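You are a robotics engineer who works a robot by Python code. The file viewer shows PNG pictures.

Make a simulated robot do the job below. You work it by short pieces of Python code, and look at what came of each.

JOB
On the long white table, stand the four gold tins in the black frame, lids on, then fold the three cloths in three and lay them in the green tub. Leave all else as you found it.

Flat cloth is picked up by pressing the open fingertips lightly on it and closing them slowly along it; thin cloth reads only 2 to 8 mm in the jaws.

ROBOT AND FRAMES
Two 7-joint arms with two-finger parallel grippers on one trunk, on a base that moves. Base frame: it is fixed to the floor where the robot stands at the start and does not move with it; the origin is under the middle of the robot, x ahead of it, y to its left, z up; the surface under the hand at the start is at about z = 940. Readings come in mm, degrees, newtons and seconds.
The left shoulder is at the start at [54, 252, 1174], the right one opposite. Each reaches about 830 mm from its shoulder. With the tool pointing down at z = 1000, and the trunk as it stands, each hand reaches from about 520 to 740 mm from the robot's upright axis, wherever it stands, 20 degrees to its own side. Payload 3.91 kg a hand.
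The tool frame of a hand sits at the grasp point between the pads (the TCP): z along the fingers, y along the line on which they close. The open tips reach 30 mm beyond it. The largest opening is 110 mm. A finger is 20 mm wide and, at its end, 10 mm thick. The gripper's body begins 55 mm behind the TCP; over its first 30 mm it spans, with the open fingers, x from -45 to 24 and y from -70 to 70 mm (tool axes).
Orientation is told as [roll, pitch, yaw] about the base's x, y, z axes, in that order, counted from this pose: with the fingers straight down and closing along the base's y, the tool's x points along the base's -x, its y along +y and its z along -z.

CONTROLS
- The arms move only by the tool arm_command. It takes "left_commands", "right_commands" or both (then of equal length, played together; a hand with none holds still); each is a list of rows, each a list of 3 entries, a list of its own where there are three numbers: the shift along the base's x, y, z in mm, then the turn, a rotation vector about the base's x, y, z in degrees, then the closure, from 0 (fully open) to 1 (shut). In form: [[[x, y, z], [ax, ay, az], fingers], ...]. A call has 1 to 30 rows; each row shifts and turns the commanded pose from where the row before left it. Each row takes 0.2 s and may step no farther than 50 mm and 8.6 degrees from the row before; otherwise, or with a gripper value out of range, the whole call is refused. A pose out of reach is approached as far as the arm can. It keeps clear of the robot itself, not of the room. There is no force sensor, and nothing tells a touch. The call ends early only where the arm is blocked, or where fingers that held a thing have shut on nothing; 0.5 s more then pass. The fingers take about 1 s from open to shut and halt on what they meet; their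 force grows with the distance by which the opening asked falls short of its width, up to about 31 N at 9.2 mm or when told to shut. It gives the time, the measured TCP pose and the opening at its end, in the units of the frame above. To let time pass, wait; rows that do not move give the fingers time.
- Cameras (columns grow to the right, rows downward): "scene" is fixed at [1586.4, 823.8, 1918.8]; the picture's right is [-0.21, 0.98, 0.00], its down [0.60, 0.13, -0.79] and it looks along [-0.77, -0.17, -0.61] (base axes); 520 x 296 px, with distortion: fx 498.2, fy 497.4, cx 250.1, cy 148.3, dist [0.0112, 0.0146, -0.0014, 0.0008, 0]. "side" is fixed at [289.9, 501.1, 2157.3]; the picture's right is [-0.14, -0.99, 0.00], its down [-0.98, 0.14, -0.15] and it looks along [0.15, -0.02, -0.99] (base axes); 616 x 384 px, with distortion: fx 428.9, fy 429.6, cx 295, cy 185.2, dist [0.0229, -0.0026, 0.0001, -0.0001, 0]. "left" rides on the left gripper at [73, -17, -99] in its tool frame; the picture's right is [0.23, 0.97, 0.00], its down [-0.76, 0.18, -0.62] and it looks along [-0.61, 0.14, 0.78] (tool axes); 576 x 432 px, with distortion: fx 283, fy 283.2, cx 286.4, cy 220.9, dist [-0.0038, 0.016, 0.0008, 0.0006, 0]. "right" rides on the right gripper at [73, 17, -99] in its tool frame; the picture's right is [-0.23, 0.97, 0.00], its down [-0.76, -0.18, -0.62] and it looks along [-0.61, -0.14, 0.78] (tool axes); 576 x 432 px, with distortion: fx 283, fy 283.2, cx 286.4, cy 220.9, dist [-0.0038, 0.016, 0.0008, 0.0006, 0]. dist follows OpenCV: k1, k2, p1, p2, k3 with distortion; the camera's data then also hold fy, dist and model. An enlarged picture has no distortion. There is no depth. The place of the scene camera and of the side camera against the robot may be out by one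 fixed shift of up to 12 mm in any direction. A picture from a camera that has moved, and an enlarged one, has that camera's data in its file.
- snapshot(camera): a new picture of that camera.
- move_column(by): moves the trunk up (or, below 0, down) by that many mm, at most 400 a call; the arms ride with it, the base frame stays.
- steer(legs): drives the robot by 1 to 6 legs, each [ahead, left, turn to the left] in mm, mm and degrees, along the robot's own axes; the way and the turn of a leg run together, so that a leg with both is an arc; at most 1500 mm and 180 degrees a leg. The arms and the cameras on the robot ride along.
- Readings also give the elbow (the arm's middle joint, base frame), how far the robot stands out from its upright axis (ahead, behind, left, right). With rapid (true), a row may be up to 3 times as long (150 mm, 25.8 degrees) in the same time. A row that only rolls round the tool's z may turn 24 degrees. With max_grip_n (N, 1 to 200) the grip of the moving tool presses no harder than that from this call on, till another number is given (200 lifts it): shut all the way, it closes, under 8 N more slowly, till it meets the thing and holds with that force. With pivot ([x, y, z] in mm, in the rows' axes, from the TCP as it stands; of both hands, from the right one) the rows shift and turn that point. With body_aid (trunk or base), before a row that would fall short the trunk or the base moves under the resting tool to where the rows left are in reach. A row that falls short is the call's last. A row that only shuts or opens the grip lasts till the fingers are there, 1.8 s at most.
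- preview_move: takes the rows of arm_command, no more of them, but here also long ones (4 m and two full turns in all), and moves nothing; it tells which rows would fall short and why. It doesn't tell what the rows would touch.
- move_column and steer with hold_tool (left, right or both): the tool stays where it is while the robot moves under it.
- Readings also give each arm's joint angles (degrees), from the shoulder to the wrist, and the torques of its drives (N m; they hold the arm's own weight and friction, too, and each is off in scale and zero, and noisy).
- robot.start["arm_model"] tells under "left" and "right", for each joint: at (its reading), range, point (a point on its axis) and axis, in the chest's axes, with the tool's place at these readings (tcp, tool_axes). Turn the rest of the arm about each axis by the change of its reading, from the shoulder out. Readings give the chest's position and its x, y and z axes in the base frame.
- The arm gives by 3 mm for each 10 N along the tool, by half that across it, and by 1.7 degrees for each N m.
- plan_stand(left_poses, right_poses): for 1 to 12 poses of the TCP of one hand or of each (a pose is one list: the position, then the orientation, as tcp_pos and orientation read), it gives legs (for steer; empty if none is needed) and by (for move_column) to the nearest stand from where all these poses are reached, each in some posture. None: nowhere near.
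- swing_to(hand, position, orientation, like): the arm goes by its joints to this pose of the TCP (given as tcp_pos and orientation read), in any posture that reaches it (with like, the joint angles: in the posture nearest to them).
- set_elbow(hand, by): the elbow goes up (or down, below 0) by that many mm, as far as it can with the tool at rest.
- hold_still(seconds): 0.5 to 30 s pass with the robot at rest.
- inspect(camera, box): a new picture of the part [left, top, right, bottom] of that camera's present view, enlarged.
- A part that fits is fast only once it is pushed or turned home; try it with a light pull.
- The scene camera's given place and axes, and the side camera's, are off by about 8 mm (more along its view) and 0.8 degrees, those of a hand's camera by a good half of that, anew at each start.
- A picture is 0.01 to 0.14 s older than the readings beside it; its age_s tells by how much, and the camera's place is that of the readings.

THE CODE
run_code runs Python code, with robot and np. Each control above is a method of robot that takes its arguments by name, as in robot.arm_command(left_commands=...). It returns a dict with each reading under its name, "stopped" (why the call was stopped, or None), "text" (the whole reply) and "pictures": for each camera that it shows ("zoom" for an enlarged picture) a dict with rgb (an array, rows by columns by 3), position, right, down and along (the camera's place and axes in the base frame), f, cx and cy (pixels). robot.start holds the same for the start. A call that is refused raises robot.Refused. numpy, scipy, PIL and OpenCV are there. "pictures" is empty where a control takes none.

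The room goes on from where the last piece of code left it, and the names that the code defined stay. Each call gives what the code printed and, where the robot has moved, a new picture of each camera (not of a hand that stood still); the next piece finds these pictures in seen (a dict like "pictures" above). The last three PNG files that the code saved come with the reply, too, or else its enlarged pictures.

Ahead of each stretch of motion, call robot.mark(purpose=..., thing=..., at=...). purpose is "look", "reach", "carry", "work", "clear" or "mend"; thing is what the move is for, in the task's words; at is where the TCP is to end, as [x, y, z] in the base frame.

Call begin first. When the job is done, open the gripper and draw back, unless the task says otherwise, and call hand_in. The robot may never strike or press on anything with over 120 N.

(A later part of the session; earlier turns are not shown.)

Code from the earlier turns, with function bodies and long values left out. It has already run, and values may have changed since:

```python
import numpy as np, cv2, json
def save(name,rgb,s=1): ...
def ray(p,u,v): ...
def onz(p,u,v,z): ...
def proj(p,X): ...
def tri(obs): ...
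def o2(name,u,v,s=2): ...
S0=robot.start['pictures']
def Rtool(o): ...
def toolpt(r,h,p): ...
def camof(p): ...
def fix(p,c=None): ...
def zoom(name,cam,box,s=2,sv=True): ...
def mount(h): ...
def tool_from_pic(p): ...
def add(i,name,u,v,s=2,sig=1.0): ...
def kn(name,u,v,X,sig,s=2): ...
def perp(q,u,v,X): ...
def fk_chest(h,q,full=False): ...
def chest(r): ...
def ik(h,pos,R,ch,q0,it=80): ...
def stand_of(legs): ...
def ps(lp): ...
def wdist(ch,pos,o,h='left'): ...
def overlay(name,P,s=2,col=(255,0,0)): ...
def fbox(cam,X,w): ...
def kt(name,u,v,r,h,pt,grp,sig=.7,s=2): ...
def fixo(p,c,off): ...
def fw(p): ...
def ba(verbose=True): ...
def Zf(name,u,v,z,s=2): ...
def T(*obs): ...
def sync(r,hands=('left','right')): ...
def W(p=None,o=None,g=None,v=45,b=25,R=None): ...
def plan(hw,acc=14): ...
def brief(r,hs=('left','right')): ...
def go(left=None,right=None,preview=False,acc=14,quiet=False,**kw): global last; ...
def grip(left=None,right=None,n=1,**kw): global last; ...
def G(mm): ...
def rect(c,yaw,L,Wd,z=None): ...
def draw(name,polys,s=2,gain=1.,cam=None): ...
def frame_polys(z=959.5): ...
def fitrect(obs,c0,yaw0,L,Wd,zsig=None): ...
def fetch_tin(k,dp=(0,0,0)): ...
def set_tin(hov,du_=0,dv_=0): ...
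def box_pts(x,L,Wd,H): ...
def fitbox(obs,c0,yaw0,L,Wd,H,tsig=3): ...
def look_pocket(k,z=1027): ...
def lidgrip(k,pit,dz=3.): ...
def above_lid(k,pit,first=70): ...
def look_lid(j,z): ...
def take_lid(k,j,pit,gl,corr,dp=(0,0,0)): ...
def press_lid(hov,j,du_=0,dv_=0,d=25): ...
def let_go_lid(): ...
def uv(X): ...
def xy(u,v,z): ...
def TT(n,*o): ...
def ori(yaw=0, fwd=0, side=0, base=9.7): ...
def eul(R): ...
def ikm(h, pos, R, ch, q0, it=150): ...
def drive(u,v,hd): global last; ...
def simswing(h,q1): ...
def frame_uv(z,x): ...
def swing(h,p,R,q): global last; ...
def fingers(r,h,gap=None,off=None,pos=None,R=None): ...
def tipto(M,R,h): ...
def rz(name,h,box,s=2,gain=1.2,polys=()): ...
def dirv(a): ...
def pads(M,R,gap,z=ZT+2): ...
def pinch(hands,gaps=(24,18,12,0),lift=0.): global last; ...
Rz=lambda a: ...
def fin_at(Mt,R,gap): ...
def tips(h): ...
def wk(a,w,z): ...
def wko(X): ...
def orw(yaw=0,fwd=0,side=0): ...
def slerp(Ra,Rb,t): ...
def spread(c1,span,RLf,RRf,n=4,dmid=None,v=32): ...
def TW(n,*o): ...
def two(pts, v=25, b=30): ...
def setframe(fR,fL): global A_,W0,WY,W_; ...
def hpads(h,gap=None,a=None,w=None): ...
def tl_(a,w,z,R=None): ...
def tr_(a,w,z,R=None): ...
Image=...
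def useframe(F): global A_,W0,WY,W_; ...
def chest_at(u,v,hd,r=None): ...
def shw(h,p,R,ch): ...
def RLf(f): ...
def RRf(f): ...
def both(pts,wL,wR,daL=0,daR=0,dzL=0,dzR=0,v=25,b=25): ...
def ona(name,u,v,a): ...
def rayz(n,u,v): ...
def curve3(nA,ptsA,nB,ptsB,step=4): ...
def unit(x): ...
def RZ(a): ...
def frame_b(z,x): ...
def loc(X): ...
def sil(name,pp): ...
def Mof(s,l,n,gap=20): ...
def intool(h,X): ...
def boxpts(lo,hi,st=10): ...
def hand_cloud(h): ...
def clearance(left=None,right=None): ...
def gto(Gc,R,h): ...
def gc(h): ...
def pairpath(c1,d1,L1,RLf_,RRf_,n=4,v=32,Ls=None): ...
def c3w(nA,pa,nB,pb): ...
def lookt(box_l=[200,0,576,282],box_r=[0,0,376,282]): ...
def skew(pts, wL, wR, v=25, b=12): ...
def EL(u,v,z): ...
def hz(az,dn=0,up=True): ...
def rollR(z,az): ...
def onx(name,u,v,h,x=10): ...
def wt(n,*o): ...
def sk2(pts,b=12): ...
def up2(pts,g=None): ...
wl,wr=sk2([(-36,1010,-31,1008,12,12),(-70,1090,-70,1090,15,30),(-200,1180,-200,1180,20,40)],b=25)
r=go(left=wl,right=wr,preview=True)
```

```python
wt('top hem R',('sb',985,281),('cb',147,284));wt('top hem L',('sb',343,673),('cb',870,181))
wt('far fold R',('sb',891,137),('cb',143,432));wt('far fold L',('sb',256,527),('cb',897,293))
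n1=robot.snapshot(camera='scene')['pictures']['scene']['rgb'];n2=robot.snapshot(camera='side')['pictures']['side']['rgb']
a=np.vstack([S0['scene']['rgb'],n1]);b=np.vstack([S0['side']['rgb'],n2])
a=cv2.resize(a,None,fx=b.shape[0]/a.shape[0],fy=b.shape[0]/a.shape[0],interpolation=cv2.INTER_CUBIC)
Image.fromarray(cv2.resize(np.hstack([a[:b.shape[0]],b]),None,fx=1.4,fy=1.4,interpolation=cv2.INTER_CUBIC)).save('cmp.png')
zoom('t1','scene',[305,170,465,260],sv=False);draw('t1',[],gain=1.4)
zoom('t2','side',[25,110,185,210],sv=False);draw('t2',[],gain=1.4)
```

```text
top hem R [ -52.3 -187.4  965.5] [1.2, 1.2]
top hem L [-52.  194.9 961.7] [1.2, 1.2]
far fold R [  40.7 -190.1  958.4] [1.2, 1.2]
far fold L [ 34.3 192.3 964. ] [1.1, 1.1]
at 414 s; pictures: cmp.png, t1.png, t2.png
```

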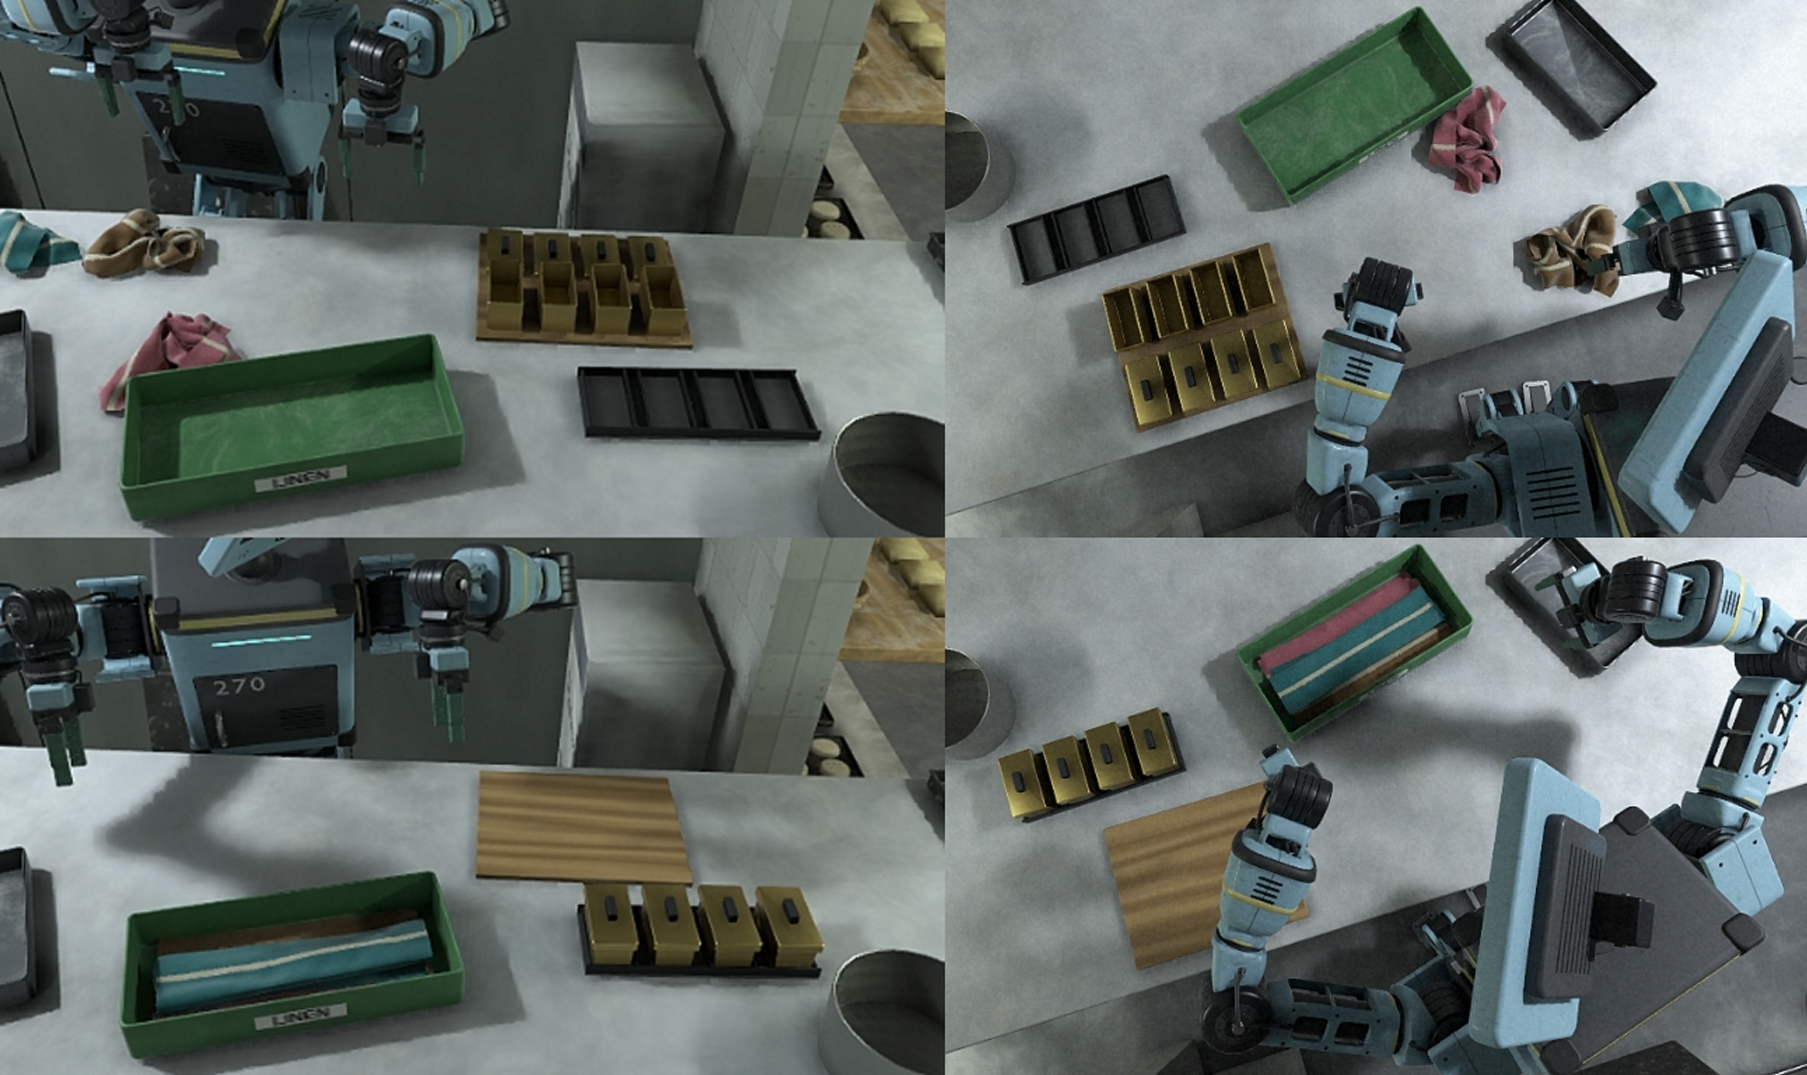

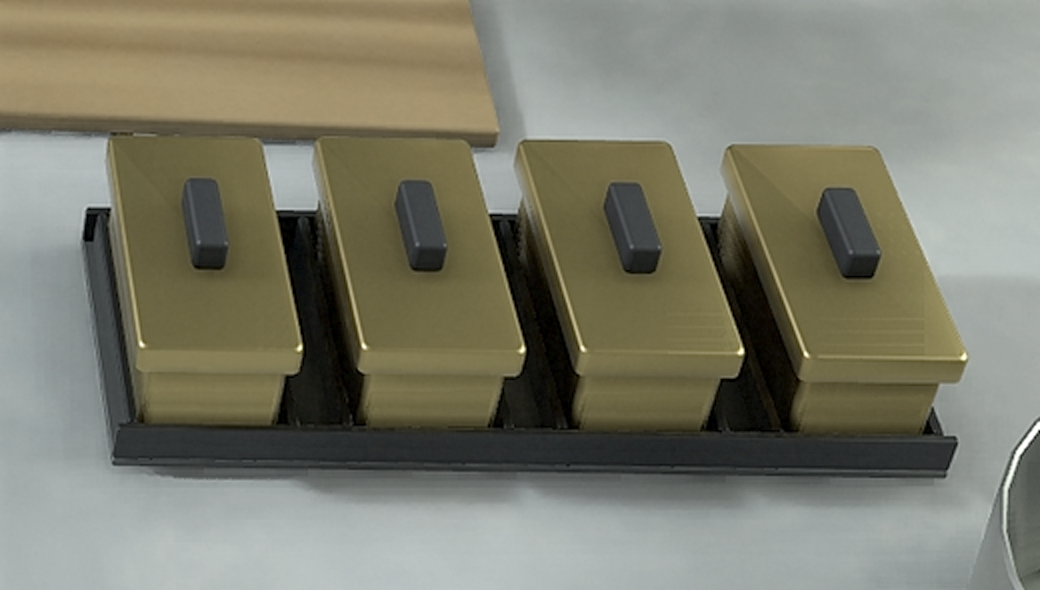

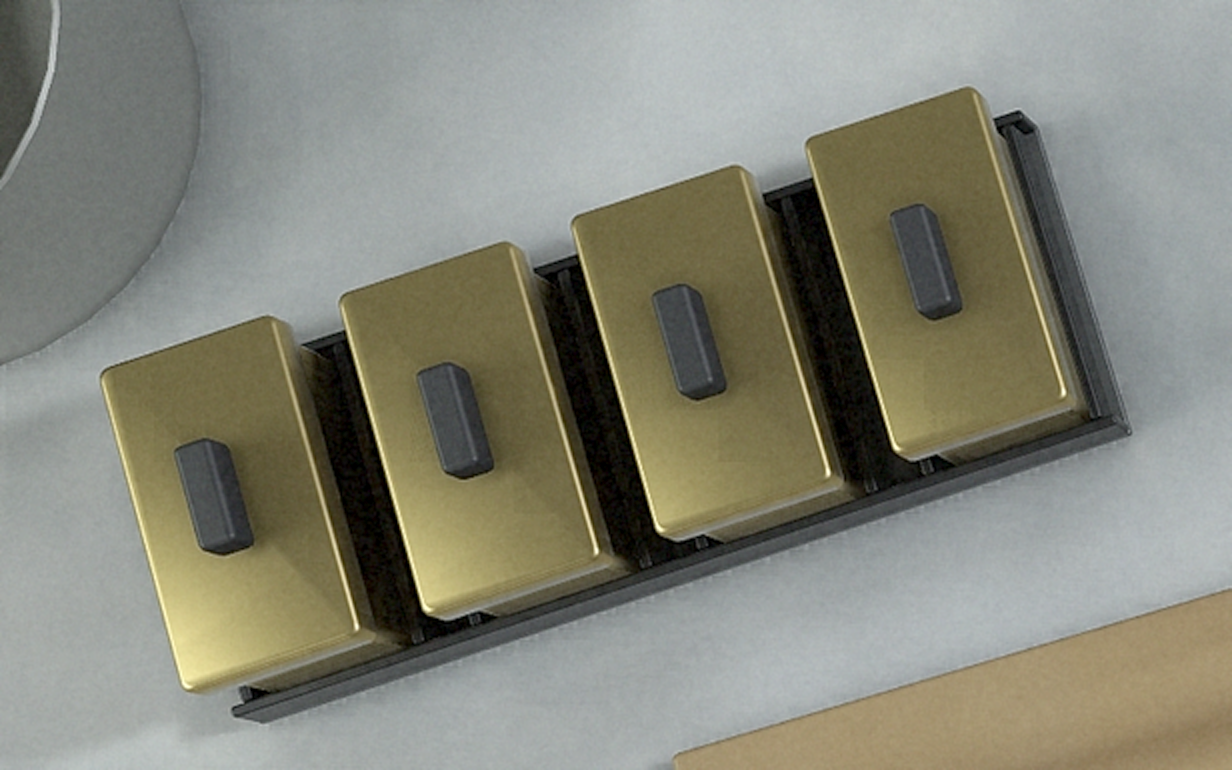

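Request:
hand_in()

```text
Handed in.
```

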